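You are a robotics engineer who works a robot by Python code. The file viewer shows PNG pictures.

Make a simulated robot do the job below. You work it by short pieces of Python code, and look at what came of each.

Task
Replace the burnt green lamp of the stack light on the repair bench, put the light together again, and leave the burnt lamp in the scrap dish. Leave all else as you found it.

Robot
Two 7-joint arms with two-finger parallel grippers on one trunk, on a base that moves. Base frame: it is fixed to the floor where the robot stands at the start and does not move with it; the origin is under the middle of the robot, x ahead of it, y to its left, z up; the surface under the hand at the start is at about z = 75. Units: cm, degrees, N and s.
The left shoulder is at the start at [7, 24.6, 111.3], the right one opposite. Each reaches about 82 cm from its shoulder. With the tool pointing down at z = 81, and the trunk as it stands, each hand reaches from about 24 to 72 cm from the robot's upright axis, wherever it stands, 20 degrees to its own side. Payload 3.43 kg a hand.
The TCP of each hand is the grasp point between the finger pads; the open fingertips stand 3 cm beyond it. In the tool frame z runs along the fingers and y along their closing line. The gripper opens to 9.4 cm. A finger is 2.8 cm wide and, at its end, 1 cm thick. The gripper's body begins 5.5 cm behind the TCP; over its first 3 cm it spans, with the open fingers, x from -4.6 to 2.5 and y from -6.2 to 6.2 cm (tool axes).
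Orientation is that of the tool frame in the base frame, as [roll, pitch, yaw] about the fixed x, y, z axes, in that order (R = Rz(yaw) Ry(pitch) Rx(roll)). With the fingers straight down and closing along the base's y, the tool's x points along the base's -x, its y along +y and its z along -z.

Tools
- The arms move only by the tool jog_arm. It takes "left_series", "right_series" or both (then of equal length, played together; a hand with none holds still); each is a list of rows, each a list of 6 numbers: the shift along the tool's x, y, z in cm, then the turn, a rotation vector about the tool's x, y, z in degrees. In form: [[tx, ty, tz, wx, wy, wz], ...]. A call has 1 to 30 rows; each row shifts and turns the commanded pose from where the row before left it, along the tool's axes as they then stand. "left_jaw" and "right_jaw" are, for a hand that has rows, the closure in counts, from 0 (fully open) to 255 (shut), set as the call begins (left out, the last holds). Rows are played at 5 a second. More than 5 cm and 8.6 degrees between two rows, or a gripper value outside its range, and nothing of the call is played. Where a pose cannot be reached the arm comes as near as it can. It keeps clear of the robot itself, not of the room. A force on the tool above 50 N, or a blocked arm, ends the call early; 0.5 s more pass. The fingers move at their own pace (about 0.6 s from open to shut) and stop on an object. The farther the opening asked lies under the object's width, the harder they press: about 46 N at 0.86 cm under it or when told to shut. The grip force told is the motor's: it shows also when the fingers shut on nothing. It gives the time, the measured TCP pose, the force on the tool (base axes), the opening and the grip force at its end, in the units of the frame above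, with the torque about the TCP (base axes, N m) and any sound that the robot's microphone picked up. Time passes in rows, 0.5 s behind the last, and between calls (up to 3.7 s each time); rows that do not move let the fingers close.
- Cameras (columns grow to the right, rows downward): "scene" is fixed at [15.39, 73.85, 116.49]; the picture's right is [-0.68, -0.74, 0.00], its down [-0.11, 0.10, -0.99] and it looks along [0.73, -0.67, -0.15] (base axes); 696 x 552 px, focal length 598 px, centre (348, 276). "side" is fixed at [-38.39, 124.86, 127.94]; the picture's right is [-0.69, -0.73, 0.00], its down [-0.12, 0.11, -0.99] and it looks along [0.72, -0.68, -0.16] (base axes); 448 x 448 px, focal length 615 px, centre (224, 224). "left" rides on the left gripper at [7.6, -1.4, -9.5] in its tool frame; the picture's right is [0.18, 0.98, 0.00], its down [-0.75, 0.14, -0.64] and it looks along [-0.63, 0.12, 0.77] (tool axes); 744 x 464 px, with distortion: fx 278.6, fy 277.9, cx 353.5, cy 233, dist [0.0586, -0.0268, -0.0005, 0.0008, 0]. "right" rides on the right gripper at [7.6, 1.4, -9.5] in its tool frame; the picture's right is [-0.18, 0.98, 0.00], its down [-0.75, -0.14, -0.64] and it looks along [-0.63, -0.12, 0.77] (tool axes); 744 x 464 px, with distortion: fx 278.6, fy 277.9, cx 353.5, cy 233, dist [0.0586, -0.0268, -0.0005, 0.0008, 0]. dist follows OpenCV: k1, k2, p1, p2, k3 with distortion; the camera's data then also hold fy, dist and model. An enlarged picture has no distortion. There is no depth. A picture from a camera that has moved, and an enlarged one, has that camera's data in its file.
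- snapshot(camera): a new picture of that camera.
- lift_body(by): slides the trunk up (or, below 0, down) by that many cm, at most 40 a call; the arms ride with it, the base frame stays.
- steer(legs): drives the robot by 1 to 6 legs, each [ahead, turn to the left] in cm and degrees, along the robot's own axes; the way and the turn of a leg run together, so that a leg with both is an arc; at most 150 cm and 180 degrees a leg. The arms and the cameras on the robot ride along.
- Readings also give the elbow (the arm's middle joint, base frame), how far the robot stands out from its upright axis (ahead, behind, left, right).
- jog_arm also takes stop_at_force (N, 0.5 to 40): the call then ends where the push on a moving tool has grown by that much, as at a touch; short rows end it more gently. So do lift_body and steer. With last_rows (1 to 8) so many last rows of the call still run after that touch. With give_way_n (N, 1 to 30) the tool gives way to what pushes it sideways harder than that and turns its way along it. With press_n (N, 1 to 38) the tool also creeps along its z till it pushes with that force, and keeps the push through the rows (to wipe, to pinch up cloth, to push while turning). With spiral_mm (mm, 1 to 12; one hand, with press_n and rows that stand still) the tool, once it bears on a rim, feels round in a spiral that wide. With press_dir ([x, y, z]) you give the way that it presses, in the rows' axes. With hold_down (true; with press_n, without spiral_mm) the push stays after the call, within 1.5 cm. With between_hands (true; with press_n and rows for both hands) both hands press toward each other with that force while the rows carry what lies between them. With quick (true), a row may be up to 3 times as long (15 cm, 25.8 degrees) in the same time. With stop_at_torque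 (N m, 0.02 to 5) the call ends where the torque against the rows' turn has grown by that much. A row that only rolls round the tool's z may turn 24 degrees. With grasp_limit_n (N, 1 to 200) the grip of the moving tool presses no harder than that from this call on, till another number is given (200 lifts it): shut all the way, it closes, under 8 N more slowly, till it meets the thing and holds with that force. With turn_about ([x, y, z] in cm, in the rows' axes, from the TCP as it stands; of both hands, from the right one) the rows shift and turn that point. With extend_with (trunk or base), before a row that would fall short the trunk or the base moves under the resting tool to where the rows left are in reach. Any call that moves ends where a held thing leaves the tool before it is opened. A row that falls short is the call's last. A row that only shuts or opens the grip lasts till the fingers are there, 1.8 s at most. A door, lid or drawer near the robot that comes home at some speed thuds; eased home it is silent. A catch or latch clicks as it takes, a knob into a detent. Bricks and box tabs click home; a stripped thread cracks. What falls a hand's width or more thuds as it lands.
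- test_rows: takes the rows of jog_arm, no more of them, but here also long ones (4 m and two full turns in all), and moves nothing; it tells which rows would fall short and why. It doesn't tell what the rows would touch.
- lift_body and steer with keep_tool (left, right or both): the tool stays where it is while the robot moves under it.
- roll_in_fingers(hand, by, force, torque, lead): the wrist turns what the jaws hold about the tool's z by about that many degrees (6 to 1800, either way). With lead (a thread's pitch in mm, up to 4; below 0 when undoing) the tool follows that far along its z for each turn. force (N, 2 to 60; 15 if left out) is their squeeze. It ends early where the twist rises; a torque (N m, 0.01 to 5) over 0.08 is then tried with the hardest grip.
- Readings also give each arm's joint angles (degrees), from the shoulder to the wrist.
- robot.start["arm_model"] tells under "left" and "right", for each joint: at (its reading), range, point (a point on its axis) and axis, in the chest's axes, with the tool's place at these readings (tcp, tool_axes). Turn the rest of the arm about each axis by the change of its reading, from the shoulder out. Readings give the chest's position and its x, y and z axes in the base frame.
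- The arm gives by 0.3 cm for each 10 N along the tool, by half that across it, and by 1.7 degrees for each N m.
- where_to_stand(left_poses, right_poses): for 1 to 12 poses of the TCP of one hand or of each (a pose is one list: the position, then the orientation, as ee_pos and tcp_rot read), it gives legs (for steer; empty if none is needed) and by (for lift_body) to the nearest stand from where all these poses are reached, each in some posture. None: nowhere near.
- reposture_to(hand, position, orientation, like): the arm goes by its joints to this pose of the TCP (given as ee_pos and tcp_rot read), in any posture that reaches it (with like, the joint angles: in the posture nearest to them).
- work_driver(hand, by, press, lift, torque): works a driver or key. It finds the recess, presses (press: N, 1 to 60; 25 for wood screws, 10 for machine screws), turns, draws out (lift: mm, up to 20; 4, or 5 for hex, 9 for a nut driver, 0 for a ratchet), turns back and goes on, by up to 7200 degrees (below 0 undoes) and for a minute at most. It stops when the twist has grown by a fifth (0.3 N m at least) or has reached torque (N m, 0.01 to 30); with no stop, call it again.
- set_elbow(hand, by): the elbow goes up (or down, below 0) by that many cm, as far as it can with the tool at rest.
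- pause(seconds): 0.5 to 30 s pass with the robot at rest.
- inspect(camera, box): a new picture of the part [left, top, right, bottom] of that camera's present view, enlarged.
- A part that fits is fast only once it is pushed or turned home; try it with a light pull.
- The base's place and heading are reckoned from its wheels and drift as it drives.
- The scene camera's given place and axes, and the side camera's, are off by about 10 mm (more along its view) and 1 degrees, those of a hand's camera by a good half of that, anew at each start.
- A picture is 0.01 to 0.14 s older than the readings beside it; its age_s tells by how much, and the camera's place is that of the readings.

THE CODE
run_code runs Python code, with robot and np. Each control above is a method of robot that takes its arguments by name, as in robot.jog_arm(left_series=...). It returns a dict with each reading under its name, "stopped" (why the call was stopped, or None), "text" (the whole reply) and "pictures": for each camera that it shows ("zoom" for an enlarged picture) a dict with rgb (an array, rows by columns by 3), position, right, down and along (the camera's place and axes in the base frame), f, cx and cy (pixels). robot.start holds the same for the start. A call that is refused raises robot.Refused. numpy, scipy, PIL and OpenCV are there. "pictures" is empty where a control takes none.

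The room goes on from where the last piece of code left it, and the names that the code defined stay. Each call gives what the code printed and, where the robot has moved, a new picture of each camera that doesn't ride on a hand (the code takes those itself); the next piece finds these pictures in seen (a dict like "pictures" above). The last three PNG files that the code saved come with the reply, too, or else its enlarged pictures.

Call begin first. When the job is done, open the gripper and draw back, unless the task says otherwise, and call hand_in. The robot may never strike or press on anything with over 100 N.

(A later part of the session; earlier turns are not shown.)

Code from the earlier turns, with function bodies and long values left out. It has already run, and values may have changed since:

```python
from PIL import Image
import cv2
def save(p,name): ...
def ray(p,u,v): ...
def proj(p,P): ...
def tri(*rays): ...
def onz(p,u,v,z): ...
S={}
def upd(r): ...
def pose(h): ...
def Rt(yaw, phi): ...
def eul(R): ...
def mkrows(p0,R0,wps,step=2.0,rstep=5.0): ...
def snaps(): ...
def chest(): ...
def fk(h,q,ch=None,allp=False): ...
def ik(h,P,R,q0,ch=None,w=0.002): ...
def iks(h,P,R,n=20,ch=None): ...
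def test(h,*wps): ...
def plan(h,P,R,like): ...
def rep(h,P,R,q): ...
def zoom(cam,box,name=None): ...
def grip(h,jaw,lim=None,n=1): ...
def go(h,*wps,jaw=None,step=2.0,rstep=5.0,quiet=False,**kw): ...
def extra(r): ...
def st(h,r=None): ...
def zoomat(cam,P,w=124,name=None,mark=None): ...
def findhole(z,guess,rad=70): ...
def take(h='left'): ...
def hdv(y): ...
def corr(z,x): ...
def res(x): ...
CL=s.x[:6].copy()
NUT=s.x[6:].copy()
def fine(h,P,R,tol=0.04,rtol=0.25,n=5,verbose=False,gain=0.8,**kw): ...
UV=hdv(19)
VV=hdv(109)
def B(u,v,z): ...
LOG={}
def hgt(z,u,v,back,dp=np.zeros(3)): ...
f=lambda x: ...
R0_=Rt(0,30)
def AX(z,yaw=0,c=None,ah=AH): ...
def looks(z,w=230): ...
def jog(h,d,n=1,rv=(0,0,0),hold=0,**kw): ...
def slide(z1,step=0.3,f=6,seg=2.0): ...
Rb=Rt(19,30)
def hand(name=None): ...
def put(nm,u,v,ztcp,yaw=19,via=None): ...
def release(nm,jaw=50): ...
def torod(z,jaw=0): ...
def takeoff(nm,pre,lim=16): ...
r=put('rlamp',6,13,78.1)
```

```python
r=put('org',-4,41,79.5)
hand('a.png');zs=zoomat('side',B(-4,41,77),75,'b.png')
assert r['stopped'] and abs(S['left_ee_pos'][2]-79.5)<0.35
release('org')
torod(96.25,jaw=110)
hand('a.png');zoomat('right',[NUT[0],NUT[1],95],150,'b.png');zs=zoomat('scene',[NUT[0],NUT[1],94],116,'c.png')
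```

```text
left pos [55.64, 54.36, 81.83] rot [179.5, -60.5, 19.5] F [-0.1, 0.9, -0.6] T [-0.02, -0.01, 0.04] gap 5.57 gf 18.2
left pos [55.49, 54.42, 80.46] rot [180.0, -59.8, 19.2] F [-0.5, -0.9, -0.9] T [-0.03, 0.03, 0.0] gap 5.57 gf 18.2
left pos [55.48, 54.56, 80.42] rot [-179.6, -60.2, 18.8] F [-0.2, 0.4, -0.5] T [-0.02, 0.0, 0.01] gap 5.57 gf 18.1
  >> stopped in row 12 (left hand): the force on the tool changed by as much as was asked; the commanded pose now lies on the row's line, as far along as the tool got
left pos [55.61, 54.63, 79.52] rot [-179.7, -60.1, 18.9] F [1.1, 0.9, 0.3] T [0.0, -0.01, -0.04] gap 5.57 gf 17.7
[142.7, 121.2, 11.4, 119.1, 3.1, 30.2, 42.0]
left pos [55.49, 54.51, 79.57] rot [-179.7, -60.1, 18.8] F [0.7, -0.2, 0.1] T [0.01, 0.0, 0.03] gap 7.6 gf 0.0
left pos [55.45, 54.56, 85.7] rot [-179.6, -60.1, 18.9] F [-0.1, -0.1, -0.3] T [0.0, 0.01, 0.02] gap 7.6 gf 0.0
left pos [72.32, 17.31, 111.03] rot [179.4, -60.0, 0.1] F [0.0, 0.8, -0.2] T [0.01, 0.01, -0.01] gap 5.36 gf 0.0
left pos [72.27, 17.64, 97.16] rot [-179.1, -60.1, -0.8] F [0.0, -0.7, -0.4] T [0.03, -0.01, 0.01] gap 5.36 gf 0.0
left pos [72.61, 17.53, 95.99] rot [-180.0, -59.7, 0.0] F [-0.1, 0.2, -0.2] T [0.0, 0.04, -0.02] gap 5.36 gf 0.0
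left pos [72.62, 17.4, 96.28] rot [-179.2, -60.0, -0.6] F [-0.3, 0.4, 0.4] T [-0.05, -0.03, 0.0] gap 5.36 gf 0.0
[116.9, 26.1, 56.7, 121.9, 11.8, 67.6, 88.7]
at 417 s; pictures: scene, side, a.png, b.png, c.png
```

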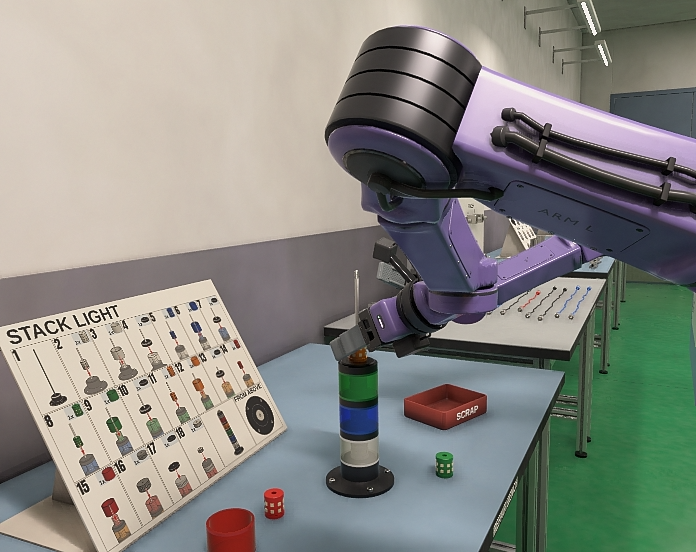

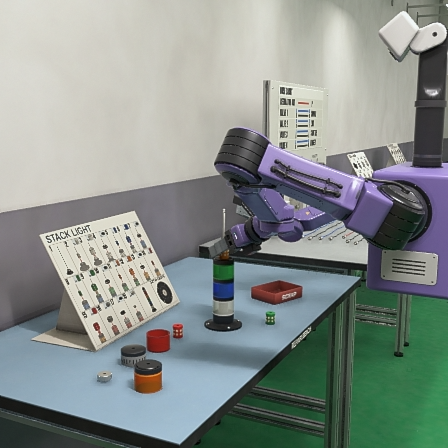

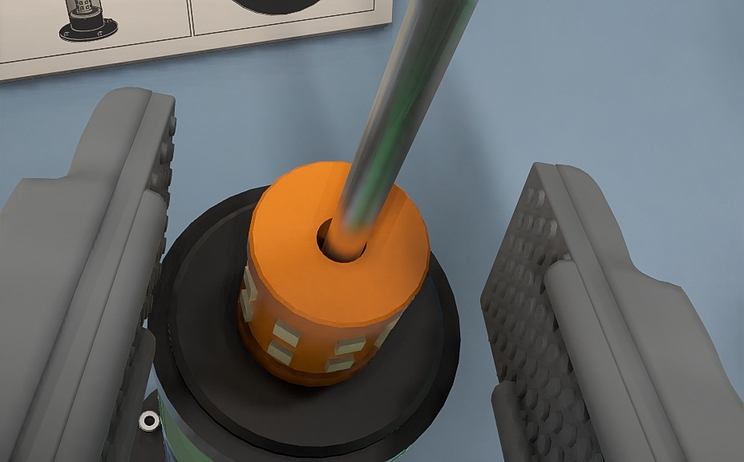

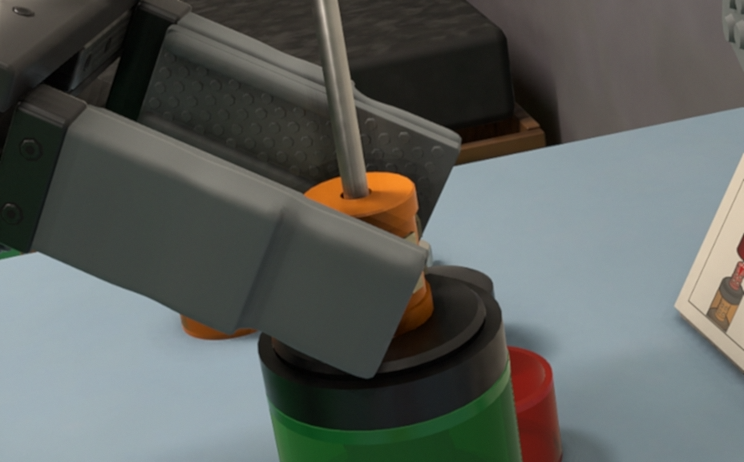

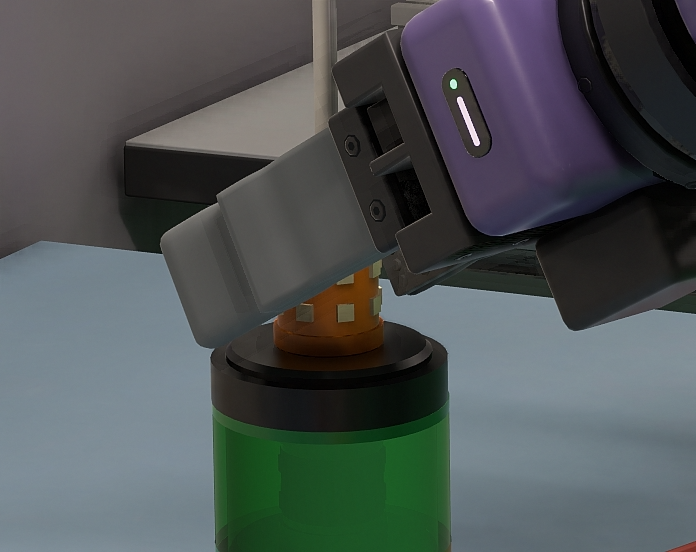

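```python
jog('left',[-0.05,0.13,0],hold=1)
takeoff('olamp',170)
hand('a.png');zoomat('right',[NUT[0],NUT[1],95],150,'b.png')
LOG['olamp_path']=slide(110.3,step=0.4,seg=2)
zoomat('right',[NUT[0],NUT[1],107],150,'c.png')
```

```text
left pos [72.57, 17.45, 96.28] rot [-179.2, -60.0, -0.6] F [-1.0, -0.1, -0.1] T [0.02, 0.0, -0.04] gap 5.36 gf 0.1
left pos [72.57, 17.6, 96.27] rot [-179.1, -60.0, -0.6] F [-0.3, 0.4, 0.0] T [-0.02, 0.0, 0.03] gap 3.39 gf 0.1
left pos [72.6, 17.59, 96.26] rot [-179.1, -60.0, -0.6] F [0.3, -0.3, -0.1] T [0.0, -0.02, 0.03] gap 2.36 gf 12.7
left pos [72.53, 17.6, 97.07] rot [-179.2, -59.9, -0.8] F [-1.7, -1.5, -0.3] T [0.05, -0.02, -0.02] gap 2.36 gf 13.1
left pos [72.6, 17.64, 99.1] rot [-179.1, -59.9, -0.8] F [-1.1, -1.4, -0.5] T [0.03, 0.03, -0.03] gap 2.36 gf 13.2
left pos [72.6, 17.58, 100.92] rot [-179.1, -59.9, -0.5] F [0.5, -0.9, -1.1] T [0.0, 0.01, -0.02] gap 2.36 gf 13.0
left pos [72.65, 17.47, 103.06] rot [-179.0, -59.9, -0.6] F [-0.4, -0.9, -0.5] T [-0.01, 0.0, 0.01] gap 2.36 gf 13.4
left pos [72.59, 17.42, 105.09] rot [-179.1, -59.9, -0.6] F [-0.3, -0.1, -0.7] T [-0.01, 0.02, 0.01] gap 2.36 gf 13.6
left pos [72.58, 17.56, 107.18] rot [-179.1, -59.9, -0.6] F [-1.3, -0.3, 0.2] T [0.02, 0.03, 0.01] gap 2.36 gf 12.9
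left pos [72.5, 17.4, 109.18] rot [-179.1, -59.9, -0.5] F [-0.1, -0.6, 0.0] T [0.03, 0.01, 0.0] gap 2.36 gf 13.0
left pos [72.57, 17.49, 110.2] rot [-179.0, -59.9, -0.6] F [1.8, -0.6, 0.4] T [0.0, 0.02, 0.01] gap 2.36 gf 13.1
at 432 s; pictures: scene, side, a.png, b.png, c.png
```

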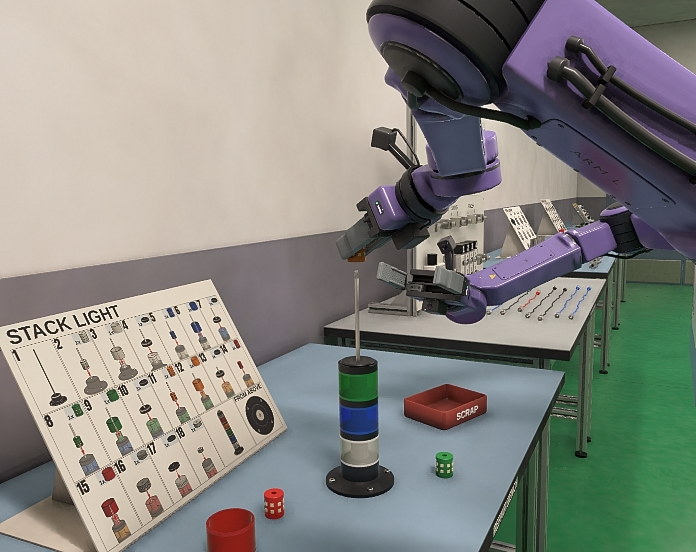

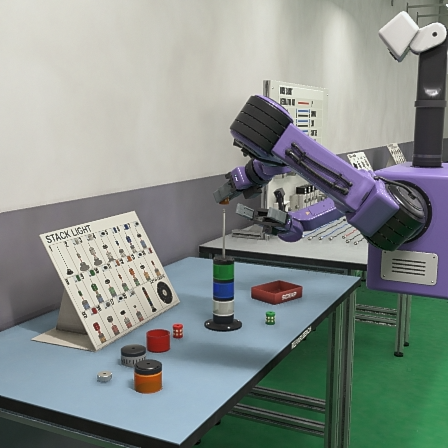

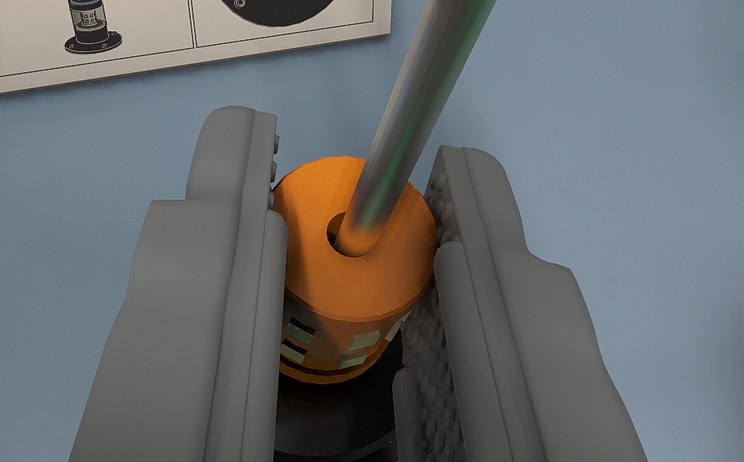

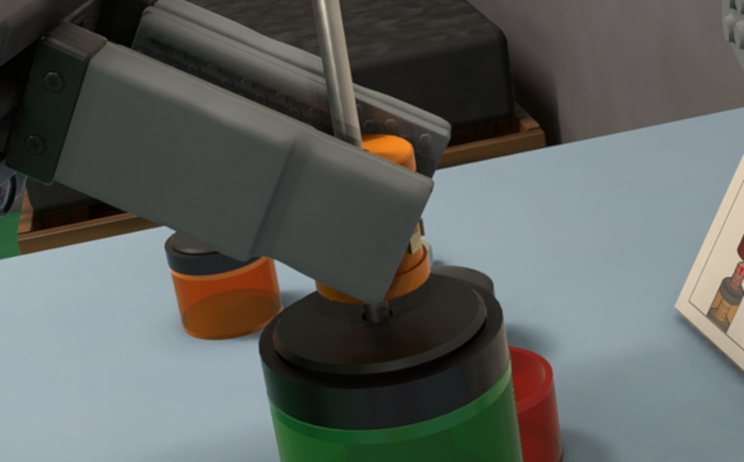

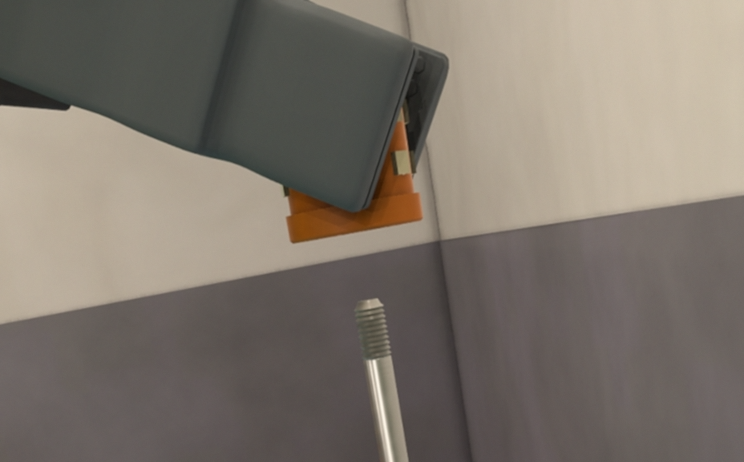

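```python
def put(nm,u,v,ztcp,yaw=19):
    R=Rt(yaw,30);c=B(u,v,0)
    LOG[nm+'_hand']=hand()
    p,_=pose('left')
    r=go('left',(B(2,14,p[2]+0.5),None),(B(max(1,u-1.5),max(v,14),92),R),(AX(ztcp+5,yaw,c),R),(AX(ztcp+2.5,yaw,c),R),step=2.5)
    assert not r['stopped'] and not extra(r)
    go('left',(AX(ztcp+1.0,yaw,c),R),step=0.5,stop_at_force=4)
    fine('left',AX(ztcp+0.8,yaw,c),R,n=2,tol=0.15,gain=0.5)
    r=jog('left',[0,0,-1.5],n=15,stop_at_force=3)
    print(S['left_joint angles'])
    return r
def leave(jaw=None,z=111):
    p,R=pose('left');u=(p-NUT)@UV;v=(p-NUT)@VV
    kw={} if jaw is None else dict(jaw=jaw)
    r=go('left',(B(u,v,max(p[2],85)),R),(B(max(u,1),max(v,14),93),R),(B(2,14,z),R0_),(AX(z),R0_),step=2.5,**kw)
    assert not r['stopped'] and not extra(r)
def down(z):
    r=go('left',(AX(z+1.0),R0_),step=1,stop_at_force=5)
    assert not r['stopped'] and not extra(r)
    r=go('left',(AX(z),R0_),step=0.3,stop_at_force=4)
    assert not r['stopped'] and not extra(r)
    fine('left',AX(z),R0_,n=4,tol=0.1,gain=0.5)
    print(S['left_joint angles'])
r=put('olamp',-4,31,78.15)
hand('a.png');zs=zoomat('side',B(-4,31,77),75,'b.png')
assert r['stopped'] and abs(S['left_ee_pos'][2]-78.15)<0.35
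release('olamp',130)
leave(0);down(92.7)
hand('a.png');zoomat('right',[NUT[0],NUT[1],93],150,'b.png');zs=zoomat('scene',[NUT[0],NUT[1],98],200,'c.png')
```

```text
left pos [59.0, 45.12, 80.68] rot [180.0, -60.2, 18.9] F [-0.4, 0.0, -0.2] T [0.03, 0.01, -0.02] gap 2.36 gf 12.4
left pos [58.78, 44.89, 79.03] rot [179.4, -59.7, 19.2] F [-0.2, 0.9, 0.1] T [-0.03, -0.04, 0.02] gap 2.36 gf 13.3
left pos [58.67, 45.05, 78.88] rot [179.9, -59.9, 19.2] F [0.5, -0.7, -0.6] T [0.05, 0.02, -0.02] gap 2.36 gf 12.8
  >> stopped in row 13 (left hand): the force on the tool changed by as much as was asked; the commanded pose now lies on the row's line, as far along as the tool got
left pos [58.57, 45.07, 78.0] rot [179.9, -59.9, 19.2] F [0.6, -0.4, -0.2] T [0.02, -0.02, 0.02] gap 2.36 gf 13.5
[97.4, 73.4, 35.5, 124.3, -36.0, 58.6, 102.1]
left pos [58.57, 45.08, 77.98] rot [179.9, -59.9, 19.2] F [-0.1, -0.4, 0.4] T [-0.01, 0.02, -0.04] gap 4.55 gf 0.0
left pos [58.48, 45.14, 84.06] rot [179.9, -59.9, 19.1] F [0.5, -0.6, 0.0] T [-0.02, 0.02, 0.03] gap 4.55 gf 0.1
left pos [72.73, 17.51, 111.33] rot [-179.6, -60.0, -0.2] F [-1.3, 1.1, -0.5] T [0.01, -0.01, -0.03] gap 9.37 gf 0.1
left pos [72.53, 17.28, 93.5] rot [179.7, -60.3, 0.2] F [0.8, 0.1, -1.3] T [0.0, 0.0, 0.01] gap 9.37 gf 0.1
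left pos [72.46, 17.67, 92.76] rot [179.8, -59.9, 0.3] F [0.2, 0.2, -0.1] T [0.0, -0.04, 0.01] gap 9.37 gf 0.1
left pos [72.59, 17.5, 92.64] rot [-179.6, -60.0, -0.7] F [0.2, 0.8, 0.5] T [0.0, 0.02, -0.01] gap 9.37 gf 0.0
[112.2, 24.6, 54.3, 120.3, 5.1, 68.0, 92.2]
at 462 s; pictures: scene, side, a.png, b.png, c.png
```

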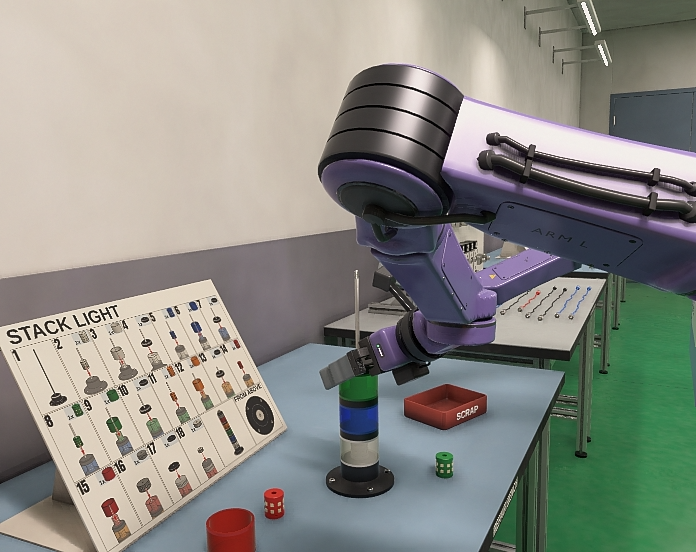

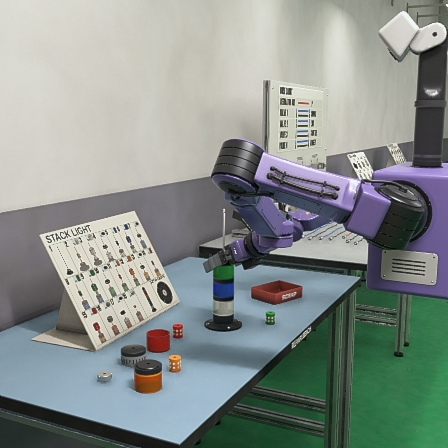

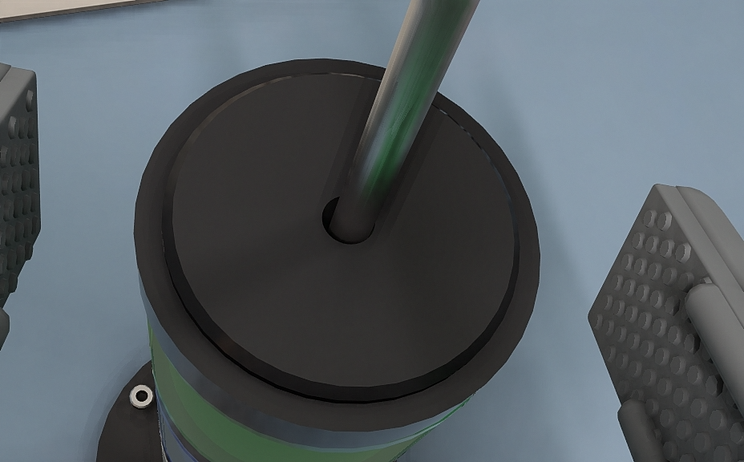

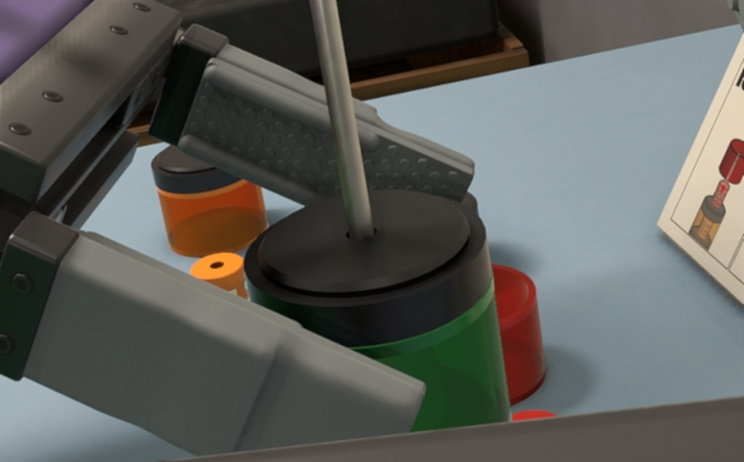

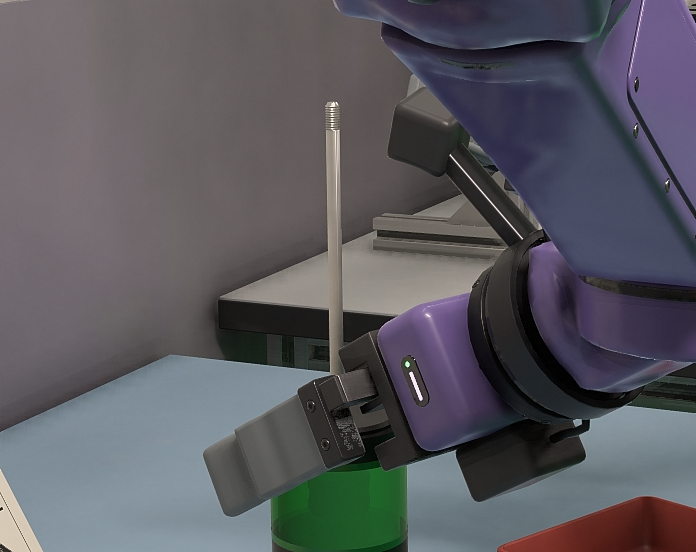

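```python
jog('left',[0,0.12,0],hold=1)
takeoff('grn',90,18)
hand('a.png')
LOG['grn_path']=slide(104.8,step=0.4,seg=3)
LOG['grn_mid']=pose('left')+(hand('b.png'),)
LOG['grn_path2']=slide(111.8,step=0.5,seg=3)
zs=zoomat('scene',[NUT[0],NUT[1],90],116,'c.png')
```

```text
left pos [72.5, 17.44, 92.51] rot [-179.8, -60.0, -0.5] F [-0.2, 0.7, -0.4] T [-0.03, 0.02, -0.03] gap 9.37 gf 0.1
left pos [72.46, 17.43, 92.54] rot [-179.8, -59.9, -0.5] F [0.5, -0.6, -0.5] T [0.01, 0.03, -0.02] gap 6.08 gf 0.0
left pos [72.47, 17.42, 92.54] rot [-179.7, -59.9, -0.5] F [-0.2, 0.0, 1.1] T [-0.01, -0.03, 0.02] gap 5.61 gf 15.2
left pos [72.49, 17.66, 93.5] rot [-179.7, -59.9, -0.5] F [-0.1, 1.0, -0.7] T [0.02, 0.02, -0.01] gap 5.61 gf 15.0
left pos [72.43, 17.57, 96.18] rot [-179.8, -59.9, -0.5] F [0.4, -0.1, -0.1] T [-0.01, -0.01, -0.02] gap 5.61 gf 15.3
left pos [72.46, 17.62, 99.47] rot [-179.8, -59.9, -0.5] F [-0.1, 0.0, -0.4] T [-0.03, 0.02, -0.04] gap 5.61 gf 15.2
left pos [72.41, 17.5, 102.3] rot [-179.8, -59.9, -0.5] F [-1.0, -0.6, 0.4] T [-0.05, 0.04, -0.02] gap 5.61 gf 15.1
left pos [72.39, 17.6, 104.76] rot [-179.8, -59.9, -0.5] F [2.7, -0.1, -0.6] T [0.04, 0.0, -0.02] gap 5.61 gf 14.2
left pos [72.39, 17.79, 107.83] rot [-179.7, -59.9, -0.5] F [-0.3, 0.5, -0.6] T [0.01, 0.0, 0.0] gap 5.61 gf 15.1
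left pos [72.35, 17.5, 110.76] rot [-179.8, -59.9, -0.5] F [0.3, -0.6, 0.4] T [-0.02, 0.0, -0.05] gap 5.61 gf 15.6
left pos [72.45, 17.72, 111.92] rot [-179.8, -59.9, -0.5] F [-0.1, -0.4, -0.2] T [-0.02, -0.03, -0.01] gap 5.61 gf 15.2
at 481 s; pictures: scene, side, a.png, b.png, c.png
```

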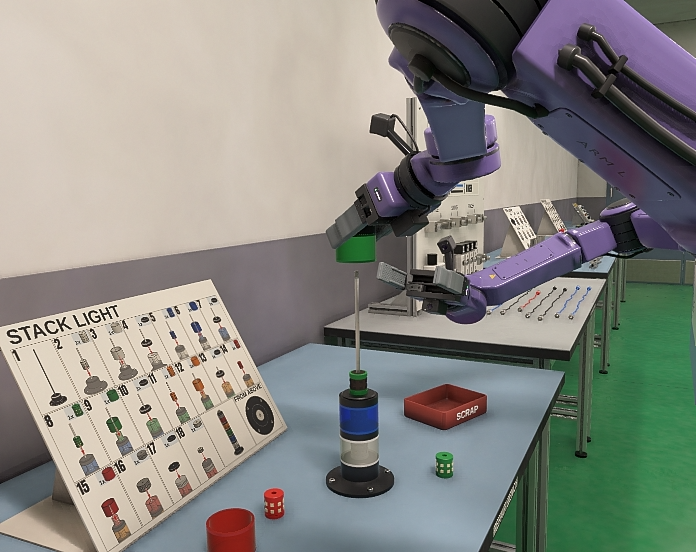

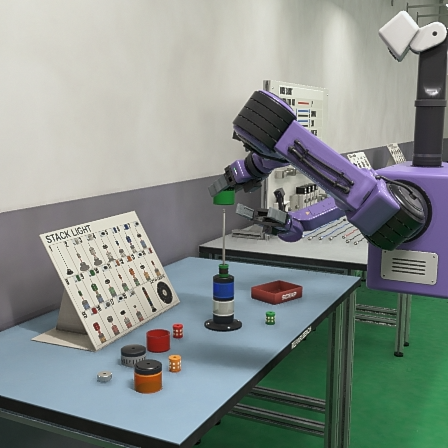

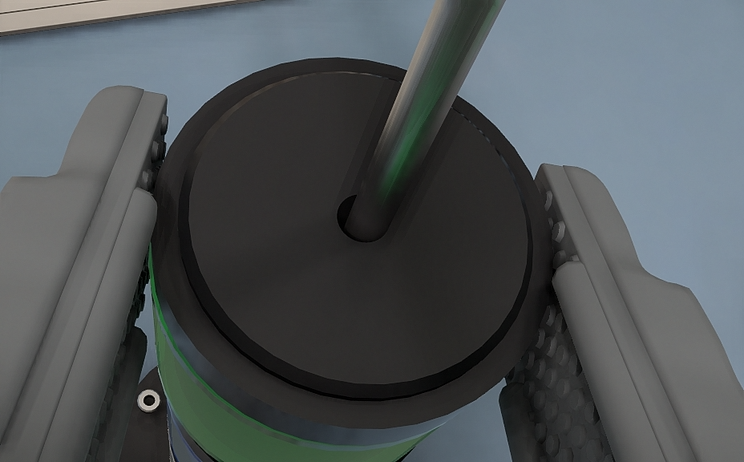

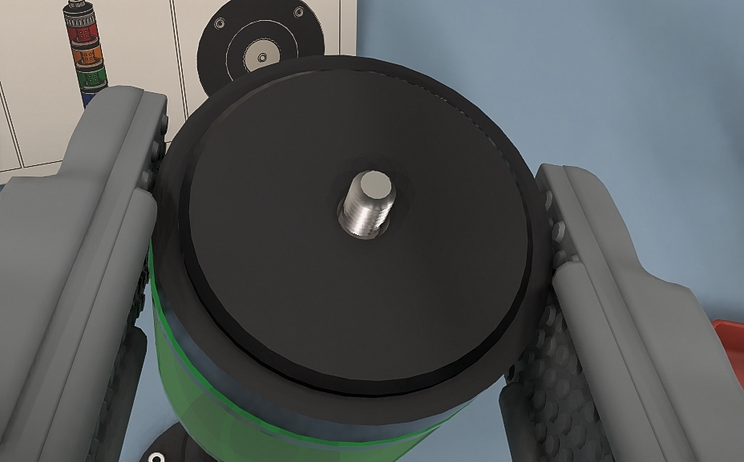

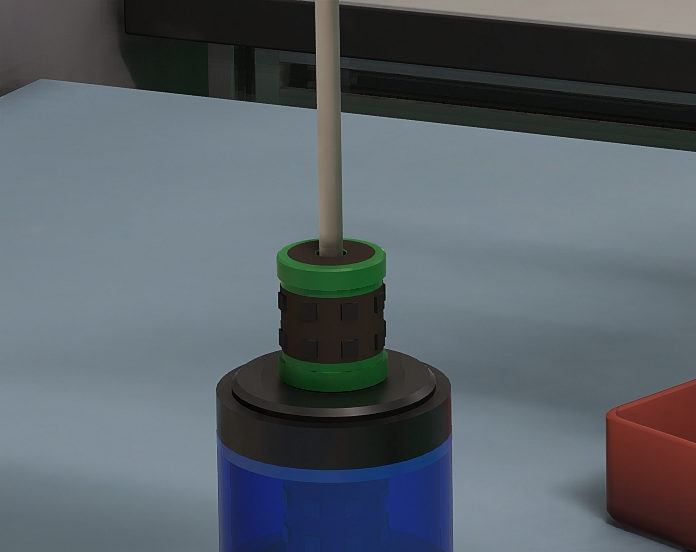

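```python
r=put('grn',-4,21,79.5)
hand('a.png');zs=zoomat('side',B(-4,21,77),75,'b.png')
assert r['stopped'] and abs(S['left_ee_pos'][2]-79.5)<0.35
release('grn')
leave(110);down(91.5)
hand('a.png');zs=zoomat('scene',[NUT[0],NUT[1],90],116,'c.png')
```

```text
left pos [62.1, 35.58, 82.03] rot [179.6, -59.9, 19.2] F [1.5, -0.3, -0.8] T [-0.01, -0.03, -0.02] gap 5.61 gf 15.0
left pos [61.98, 35.48, 80.4] rot [-179.6, -60.4, 18.8] F [-0.5, 0.3, -0.5] T [-0.01, 0.02, 0.0] gap 5.61 gf 15.4
left pos [62.04, 35.52, 80.45] rot [179.7, -59.8, 19.2] F [0.4, 0.0, 1.2] T [0.0, 0.06, 0.01] gap 5.61 gf 15.3
  >> stopped in row 12 (left hand): the force on the tool changed by as much as was asked; the commanded pose now lies on the row's line, as far along as the tool got
left pos [61.92, 35.58, 79.6] rot [179.8, -59.8, 19.1] F [0.8, -0.2, 0.5] T [0.0, -0.01, 0.0] gap 5.61 gf 14.7
[96.0, 52.3, 39.2, 127.3, -30.3, 79.9, 99.0]
left pos [61.93, 35.58, 79.58] rot [179.8, -59.8, 19.1] F [0.0, 0.2, -0.5] T [0.0, -0.02, -0.01] gap 7.51 gf 0.1
left pos [62.0, 35.4, 85.54] rot [179.8, -59.8, 19.1] F [-0.2, -0.3, -0.7] T [0.01, -0.02, -0.01] gap 7.51 gf 0.2
left pos [72.53, 17.27, 110.98] rot [-179.4, -59.9, -0.1] F [-0.4, -0.2, 0.7] T [0.01, 0.03, 0.03] gap 5.4 gf 0.0
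left pos [72.45, 17.86, 92.51] rot [-179.9, -60.1, -0.3] F [0.4, -0.2, -0.5] T [0.0, 0.01, -0.03] gap 5.4 gf 0.0
left pos [72.66, 17.36, 91.54] rot [-179.8, -60.1, -0.3] F [-0.7, -0.4, 0.3] T [0.01, -0.01, -0.02] gap 5.4 gf 0.0
left pos [72.49, 17.48, 91.44] rot [179.6, -59.9, 0.3] F [-0.4, 0.6, -0.8] T [0.02, -0.04, 0.0] gap 5.4 gf 0.0
[110.2, 24.4, 54.0, 119.8, 3.0, 68.6, 93.0]
at 510 s; pictures: scene, side, b.png, a.png, c.png
```

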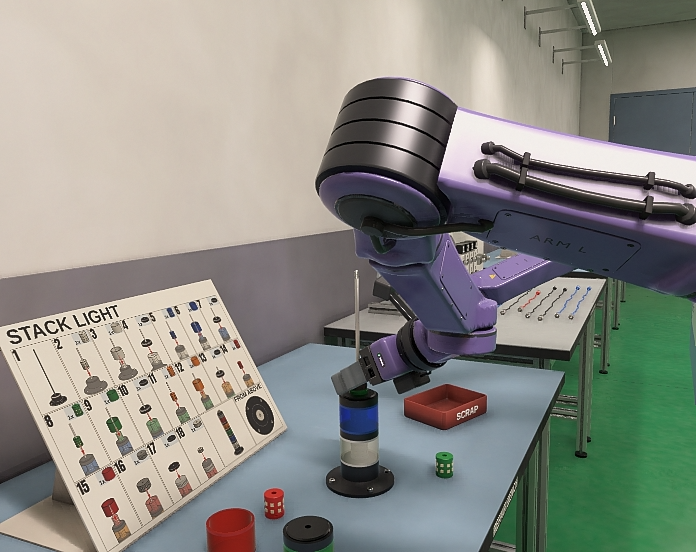

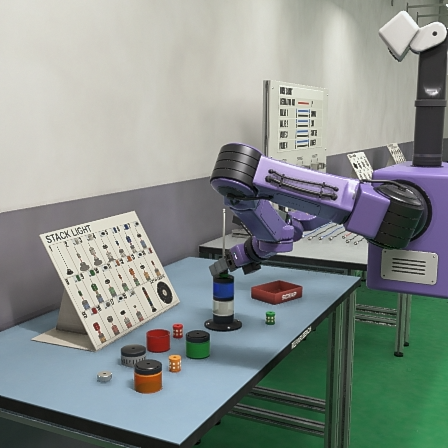

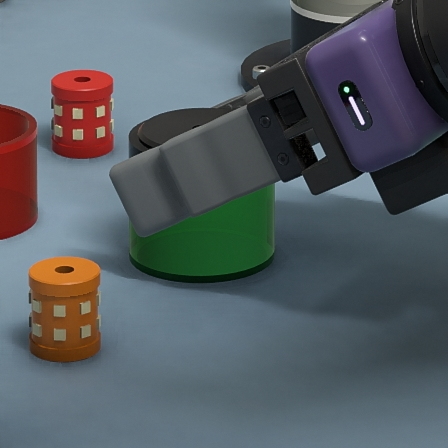

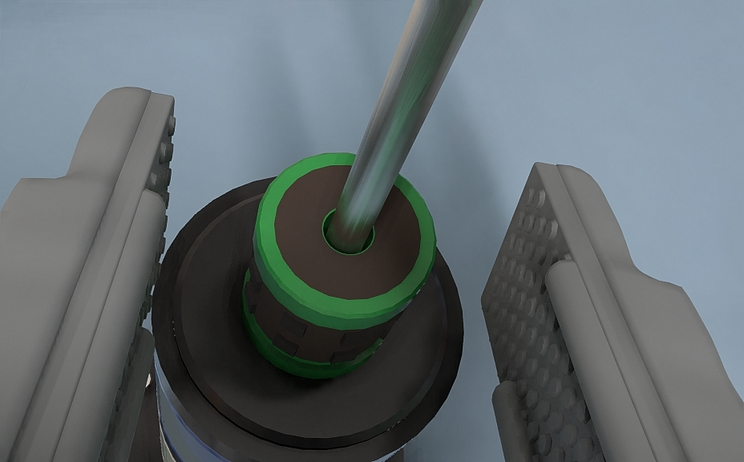

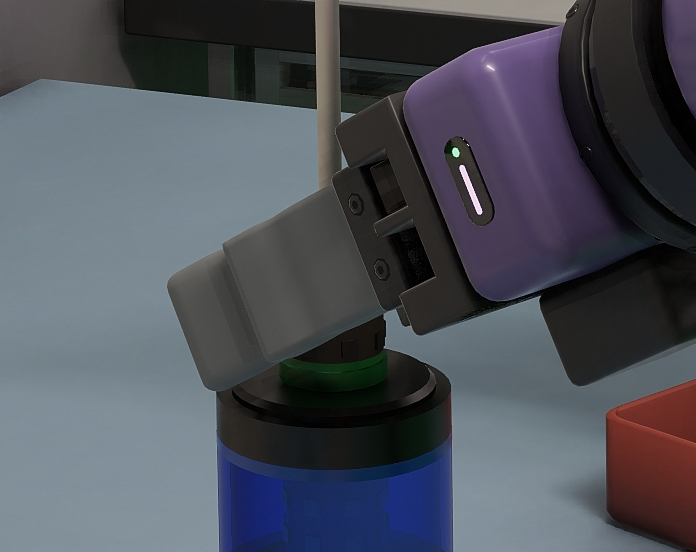

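```python
takeoff('burnt',170)
hand('a.png')
LOG['burnt_path']=slide(110.3,step=0.4,seg=3)
zoomat('right',[NUT[0],NUT[1],107],150,'b.png')
cB=B(-10.5,1.5,0)
test('left',(AX(110.3)-[6,0,0],R0_),(AX(95)-[6,0,0],R0_),(AX(88,0,cB),R0_),(AX(78,0,cB),R0_))
```

```text
left pos [72.53, 17.51, 91.5] rot [179.5, -59.8, 0.3] F [0.0, 0.3, 0.5] T [-0.01, 0.03, 0.01] gap 3.11 gf 0.1
left pos [72.56, 17.49, 91.51] rot [179.6, -59.9, 0.3] F [0.0, -0.1, 0.1] T [0.0, -0.01, 0.0] gap 2.37 gf 12.7
left pos [72.57, 17.58, 92.36] rot [179.6, -59.8, 0.3] F [-0.2, -0.7, -0.3] T [0.02, -0.02, -0.01] gap 2.37 gf 12.9
left pos [72.6, 17.62, 95.11] rot [179.6, -59.8, 0.2] F [-0.6, -1.2, -0.7] T [-0.01, 0.01, -0.04] gap 2.37 gf 12.9
left pos [72.67, 17.63, 98.3] rot [179.5, -59.8, 0.4] F [0.0, 0.2, 0.1] T [0.02, -0.01, -0.01] gap 2.37 gf 13.0
left pos [72.55, 17.63, 101.12] rot [179.5, -59.8, 0.3] F [0.5, -2.5, 0.0] T [0.01, 0.03, 0.0] gap 2.37 gf 12.2
left pos [72.45, 17.53, 104.15] rot [179.5, -59.8, 0.3] F [1.5, 1.0, -0.4] T [0.02, 0.03, 0.06] gap 2.37 gf 12.7
left pos [72.47, 17.58, 107.29] rot [179.5, -59.7, 0.3] F [1.8, -1.8, -0.2] T [0.0, 0.0, 0.0] gap 2.37 gf 12.9
left pos [72.32, 17.73, 110.23] rot [179.5, -59.8, 0.4] F [0.5, -0.1, 0.1] T [-0.01, 0.01, -0.02] gap 2.37 gf 12.4
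every row is in reach
at 527 s; pictures: scene, side, a.png, b.png
```

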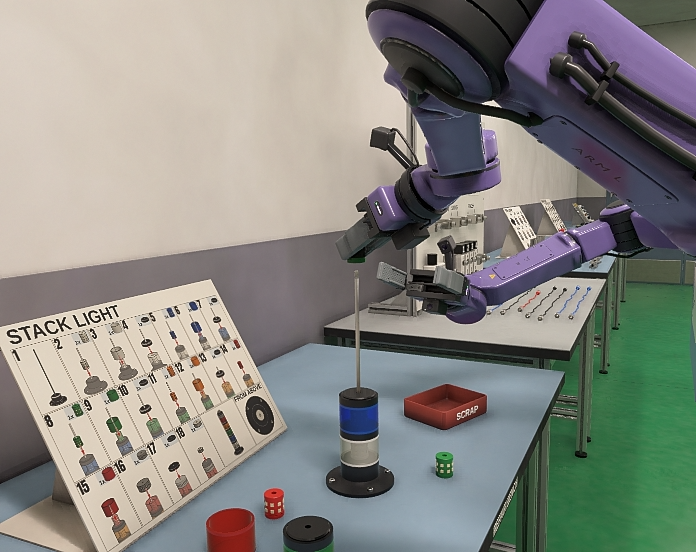

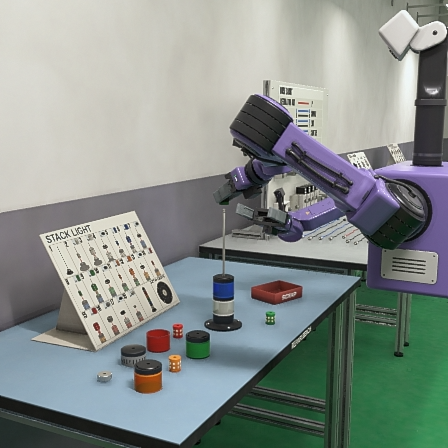

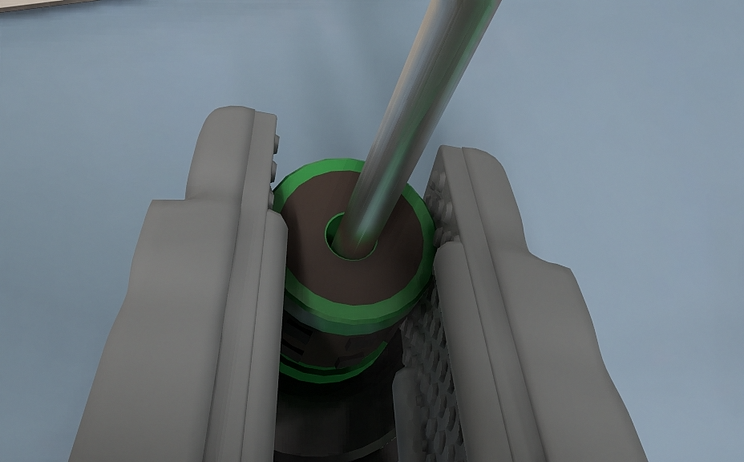

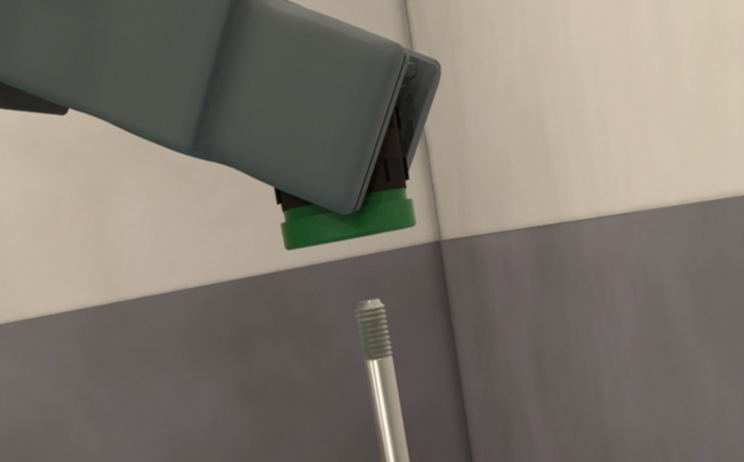

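```python
LOG['burnt_hand']=hand()
r=go('left',(AX(110.5)-[6,0,0],R0_),(AX(95)-[6,0,0],R0_),(AX(88,0,cB),R0_),(AX(80.5,0,cB),R0_),step=2)
assert not r['stopped'] and not extra(r)
go('left',(AX(79,0,cB),R0_),step=0.5,stop_at_force=4)
r=jog('left',[0,0,-1.6],n=16,stop_at_force=3)
assert r['stopped'] and abs(S['left_ee_pos'][2]-78.15)<0.4
release('burnt',130)
cN=np.array([66.2,7.1,78.1])
go('left',(AX(83,0,cN),R0_),jaw=110)
print(S['left_joint angles'])
zn=hand('a.png');zs=zoomat('scene',B(-10,-3,77),160,'b.png')
```

```text
left pos [62.23, 15.35, 80.27] rot [-179.6, -60.1, -0.3] F [0.0, -0.8, -0.7] T [0.0, 0.0, 0.0] gap 2.37 gf 12.3
left pos [62.02, 15.6, 79.02] rot [-179.7, -60.1, -0.3] F [0.0, 0.9, 0.2] T [0.01, 0.03, 0.02] gap 2.37 gf 12.9
  >> stopped in row 13 (left hand): the force on the tool changed by as much as was asked; the commanded pose now lies on the row's line, as far along as the tool got
left pos [62.11, 15.64, 78.05] rot [-179.6, -60.1, -0.3] F [0.5, 0.4, 0.9] T [0.02, 0.01, 0.01] gap 2.37 gf 13.1
left pos [62.12, 15.64, 78.04] rot [-179.6, -60.1, -0.3] F [0.2, 0.1, -0.8] T [0.0, 0.0, 0.01] gap 4.56 gf 0.0
left pos [62.17, 15.68, 83.98] rot [-179.7, -60.1, -0.3] F [0.0, -0.1, -0.8] T [0.0, -0.02, 0.0] gap 4.56 gf 0.1
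left pos [64.86, 7.02, 83.27] rot [179.5, -60.0, 0.5] F [0.2, 0.9, 0.2] T [-0.03, -0.03, 0.0] gap 5.36 gf 0.0
[99.1, 1.2, 51.3, 118.3, -10.2, 93.8, 99.6]
at 541 s; pictures: scene, side, a.png, b.png
```

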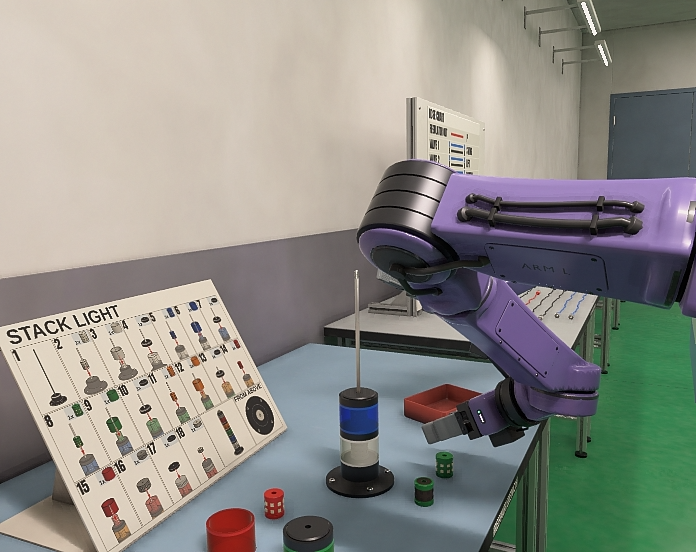

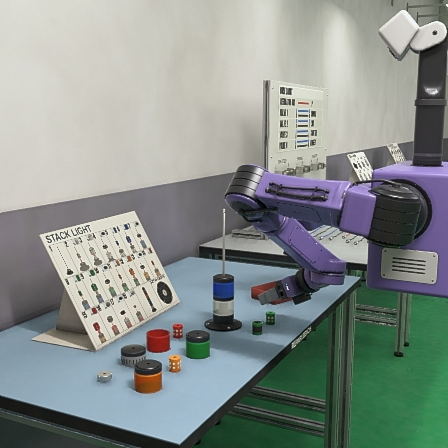

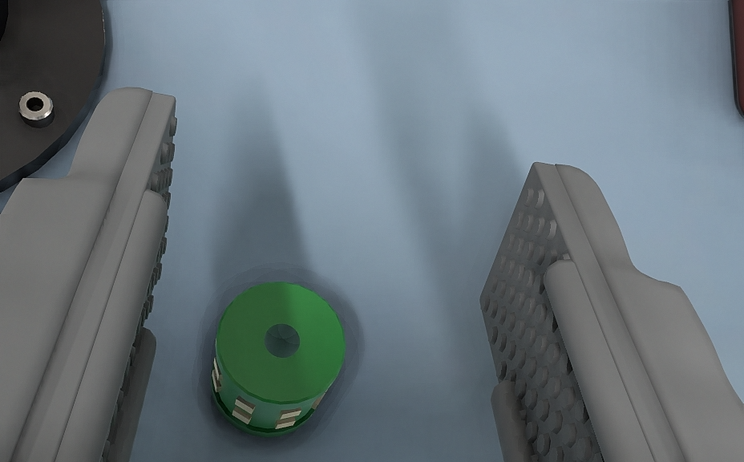

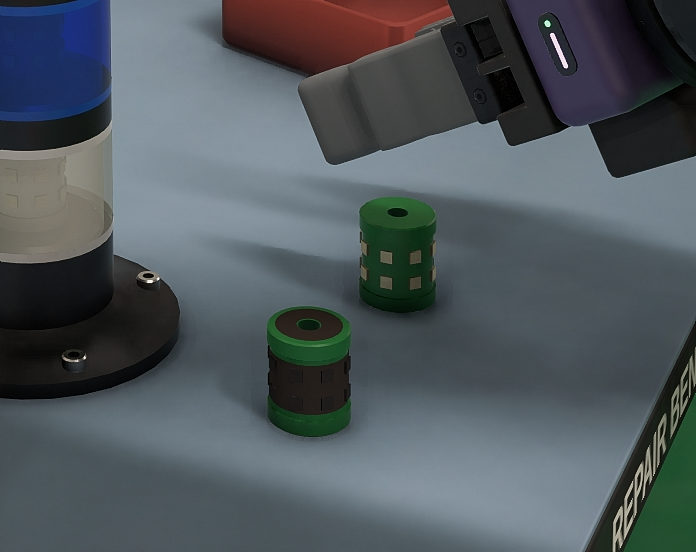

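```python
def loc(z,u,v,h): return onz(corr(z,CL),u,v,h)
cN=loc(zn,282,340,78.15);print(cN)
go('left',(AX(81.5,0,cN),R0_),step=1)
go('left',(AX(78.15,0,cN),R0_),step=0.4,stop_at_force=4)
zn=hand('a.png');save(LOG['burnt_put'][2],'b.png')
```

```text
[66.52  7.45 78.15]
left pos [64.98, 7.39, 81.46] rot [179.4, -60.0, 0.4] F [-0.4, 0.3, 0.2] T [0.01, -0.02, 0.0] gap 5.36 gf 0.1
left pos [64.88, 7.71, 78.28] rot [-179.9, -59.8, -0.2] F [0.3, 0.7, -0.2] T [0.02, 0.01, -0.01] gap 5.36 gf 0.1
at 544 s; pictures: scene, side, a.png, b.png
```

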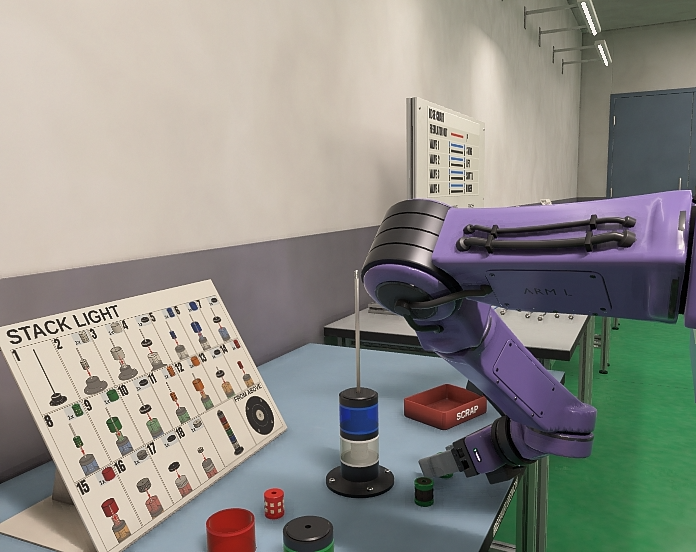

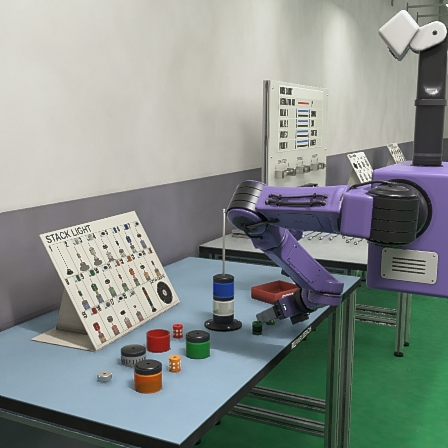

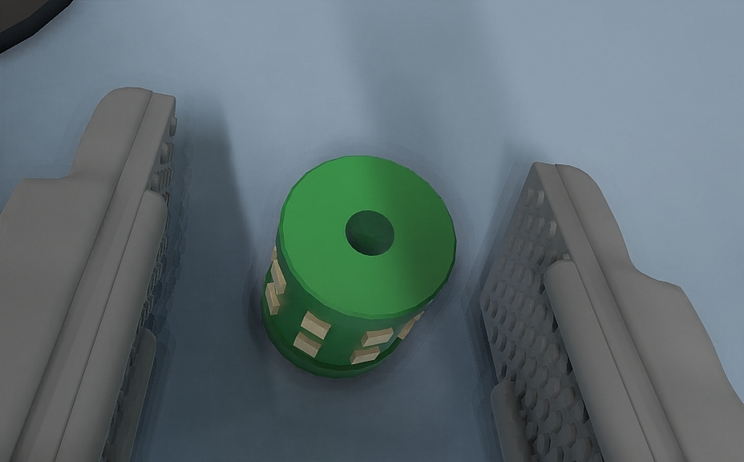

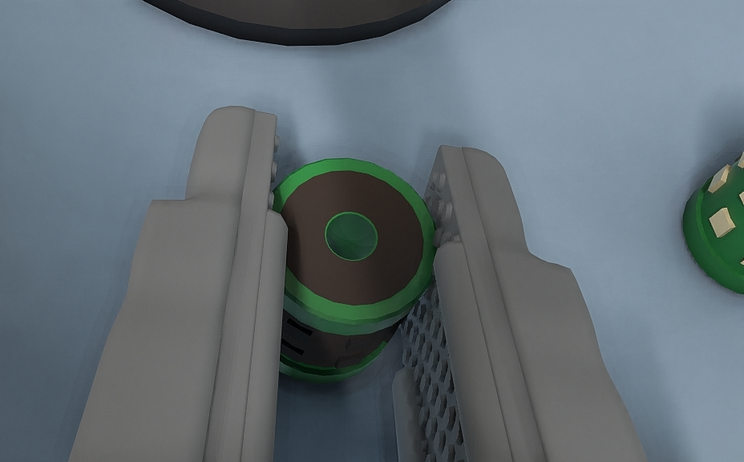

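```python
jog('left',[0,-0.2,-0.05],hold=1)
grip('left',170,n=1);grip('left',255,16,n=4)
LOG['new_grip']=pose('left')+(hand('a.png'),)
jog('left',[0,0,2],n=4,stop_at_force=6)
r=go('left',(AX(88,0,cN),R0_),(AX(95)-[6,0,0],R0_),(AX(110.5)-[6,0,0],R0_),(AX(110.5),R0_),step=2)
assert not r['stopped'] and not extra(r)
fine('left',AX(109.8),R0_,n=3,tol=0.1,gain=0.6)
PX=60
def rect(cam,z0,z1,half=3.6):
    P=np.array([NUT[0],NUT[1],(z0+z1)/2])
    z=zoomat(cam,P,150 if cam=='right' else 116)
    d=P-z['position'];d[2]=0;d/=np.linalg.norm(d);e=np.array([d[1],-d[0],0])
    s=np.arange(-half,half,1/PX);zz=np.arange(z1,z0,-1/PX)
    G=np.array([NUT[0],NUT[1],0])+s[None,:,None]*e+zz[:,None,None]*np.array([0,0,1.])
    uv=proj(z,G.reshape(-1,3)).reshape(len(zz),len(s),2).astype(np.float32)
    return cv2.remap(np.ascontiguousarray(z['rgb']),uv[...,0],uv[...,1],cv2.INTER_CUBIC),s,zz,e
def views(z0=103.5,z1=109.5,name='b.png'):
    V=[rect(c,z0,z1) for c in('right','scene')]
    Image.fromarray(np.hstack([v[0] for v in V])).save(name);return V
V=views();print([v[3] for v in V])
```

```text
left pos [64.86, 7.32, 77.99] rot [-179.9, -59.8, -0.2] F [0.0, -0.2, 0.7] T [-0.01, -0.02, -0.02] gap 5.36 gf 0.1
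left pos [64.9, 7.27, 78.04] rot [-179.8, -59.7, -0.2] F [0.0, 0.2, -0.3] T [0.02, 0.01, 0.0] gap 3.25 gf 0.0
left pos [64.88, 7.31, 78.03] rot [-179.1, -60.1, -0.7] F [0.2, 0.3, 0.8] T [-0.01, -0.02, -0.02] gap 2.37 gf 13.0
left pos [64.93, 7.25, 80.05] rot [-179.2, -59.9, -0.8] F [-0.7, 0.1, 0.5] T [-0.01, 0.01, 0.04] gap 2.37 gf 13.6
left pos [72.33, 17.78, 110.11] rot [180.0, -60.2, 0.5] F [0.1, -0.8, 1.1] T [0.0, -0.05, -0.03] gap 2.37 gf 14.1
left pos [72.53, 17.51, 109.96] rot [179.7, -60.1, -0.1] F [-0.3, 0.3, -0.3] T [0.0, -0.02, -0.02] gap 2.37 gf 13.6
[array([0.98, 0.22, 0.  ]), array([-0.69, -0.72,  0.  ])]
at 556 s; pictures: scene, side, a.png, b.png
```

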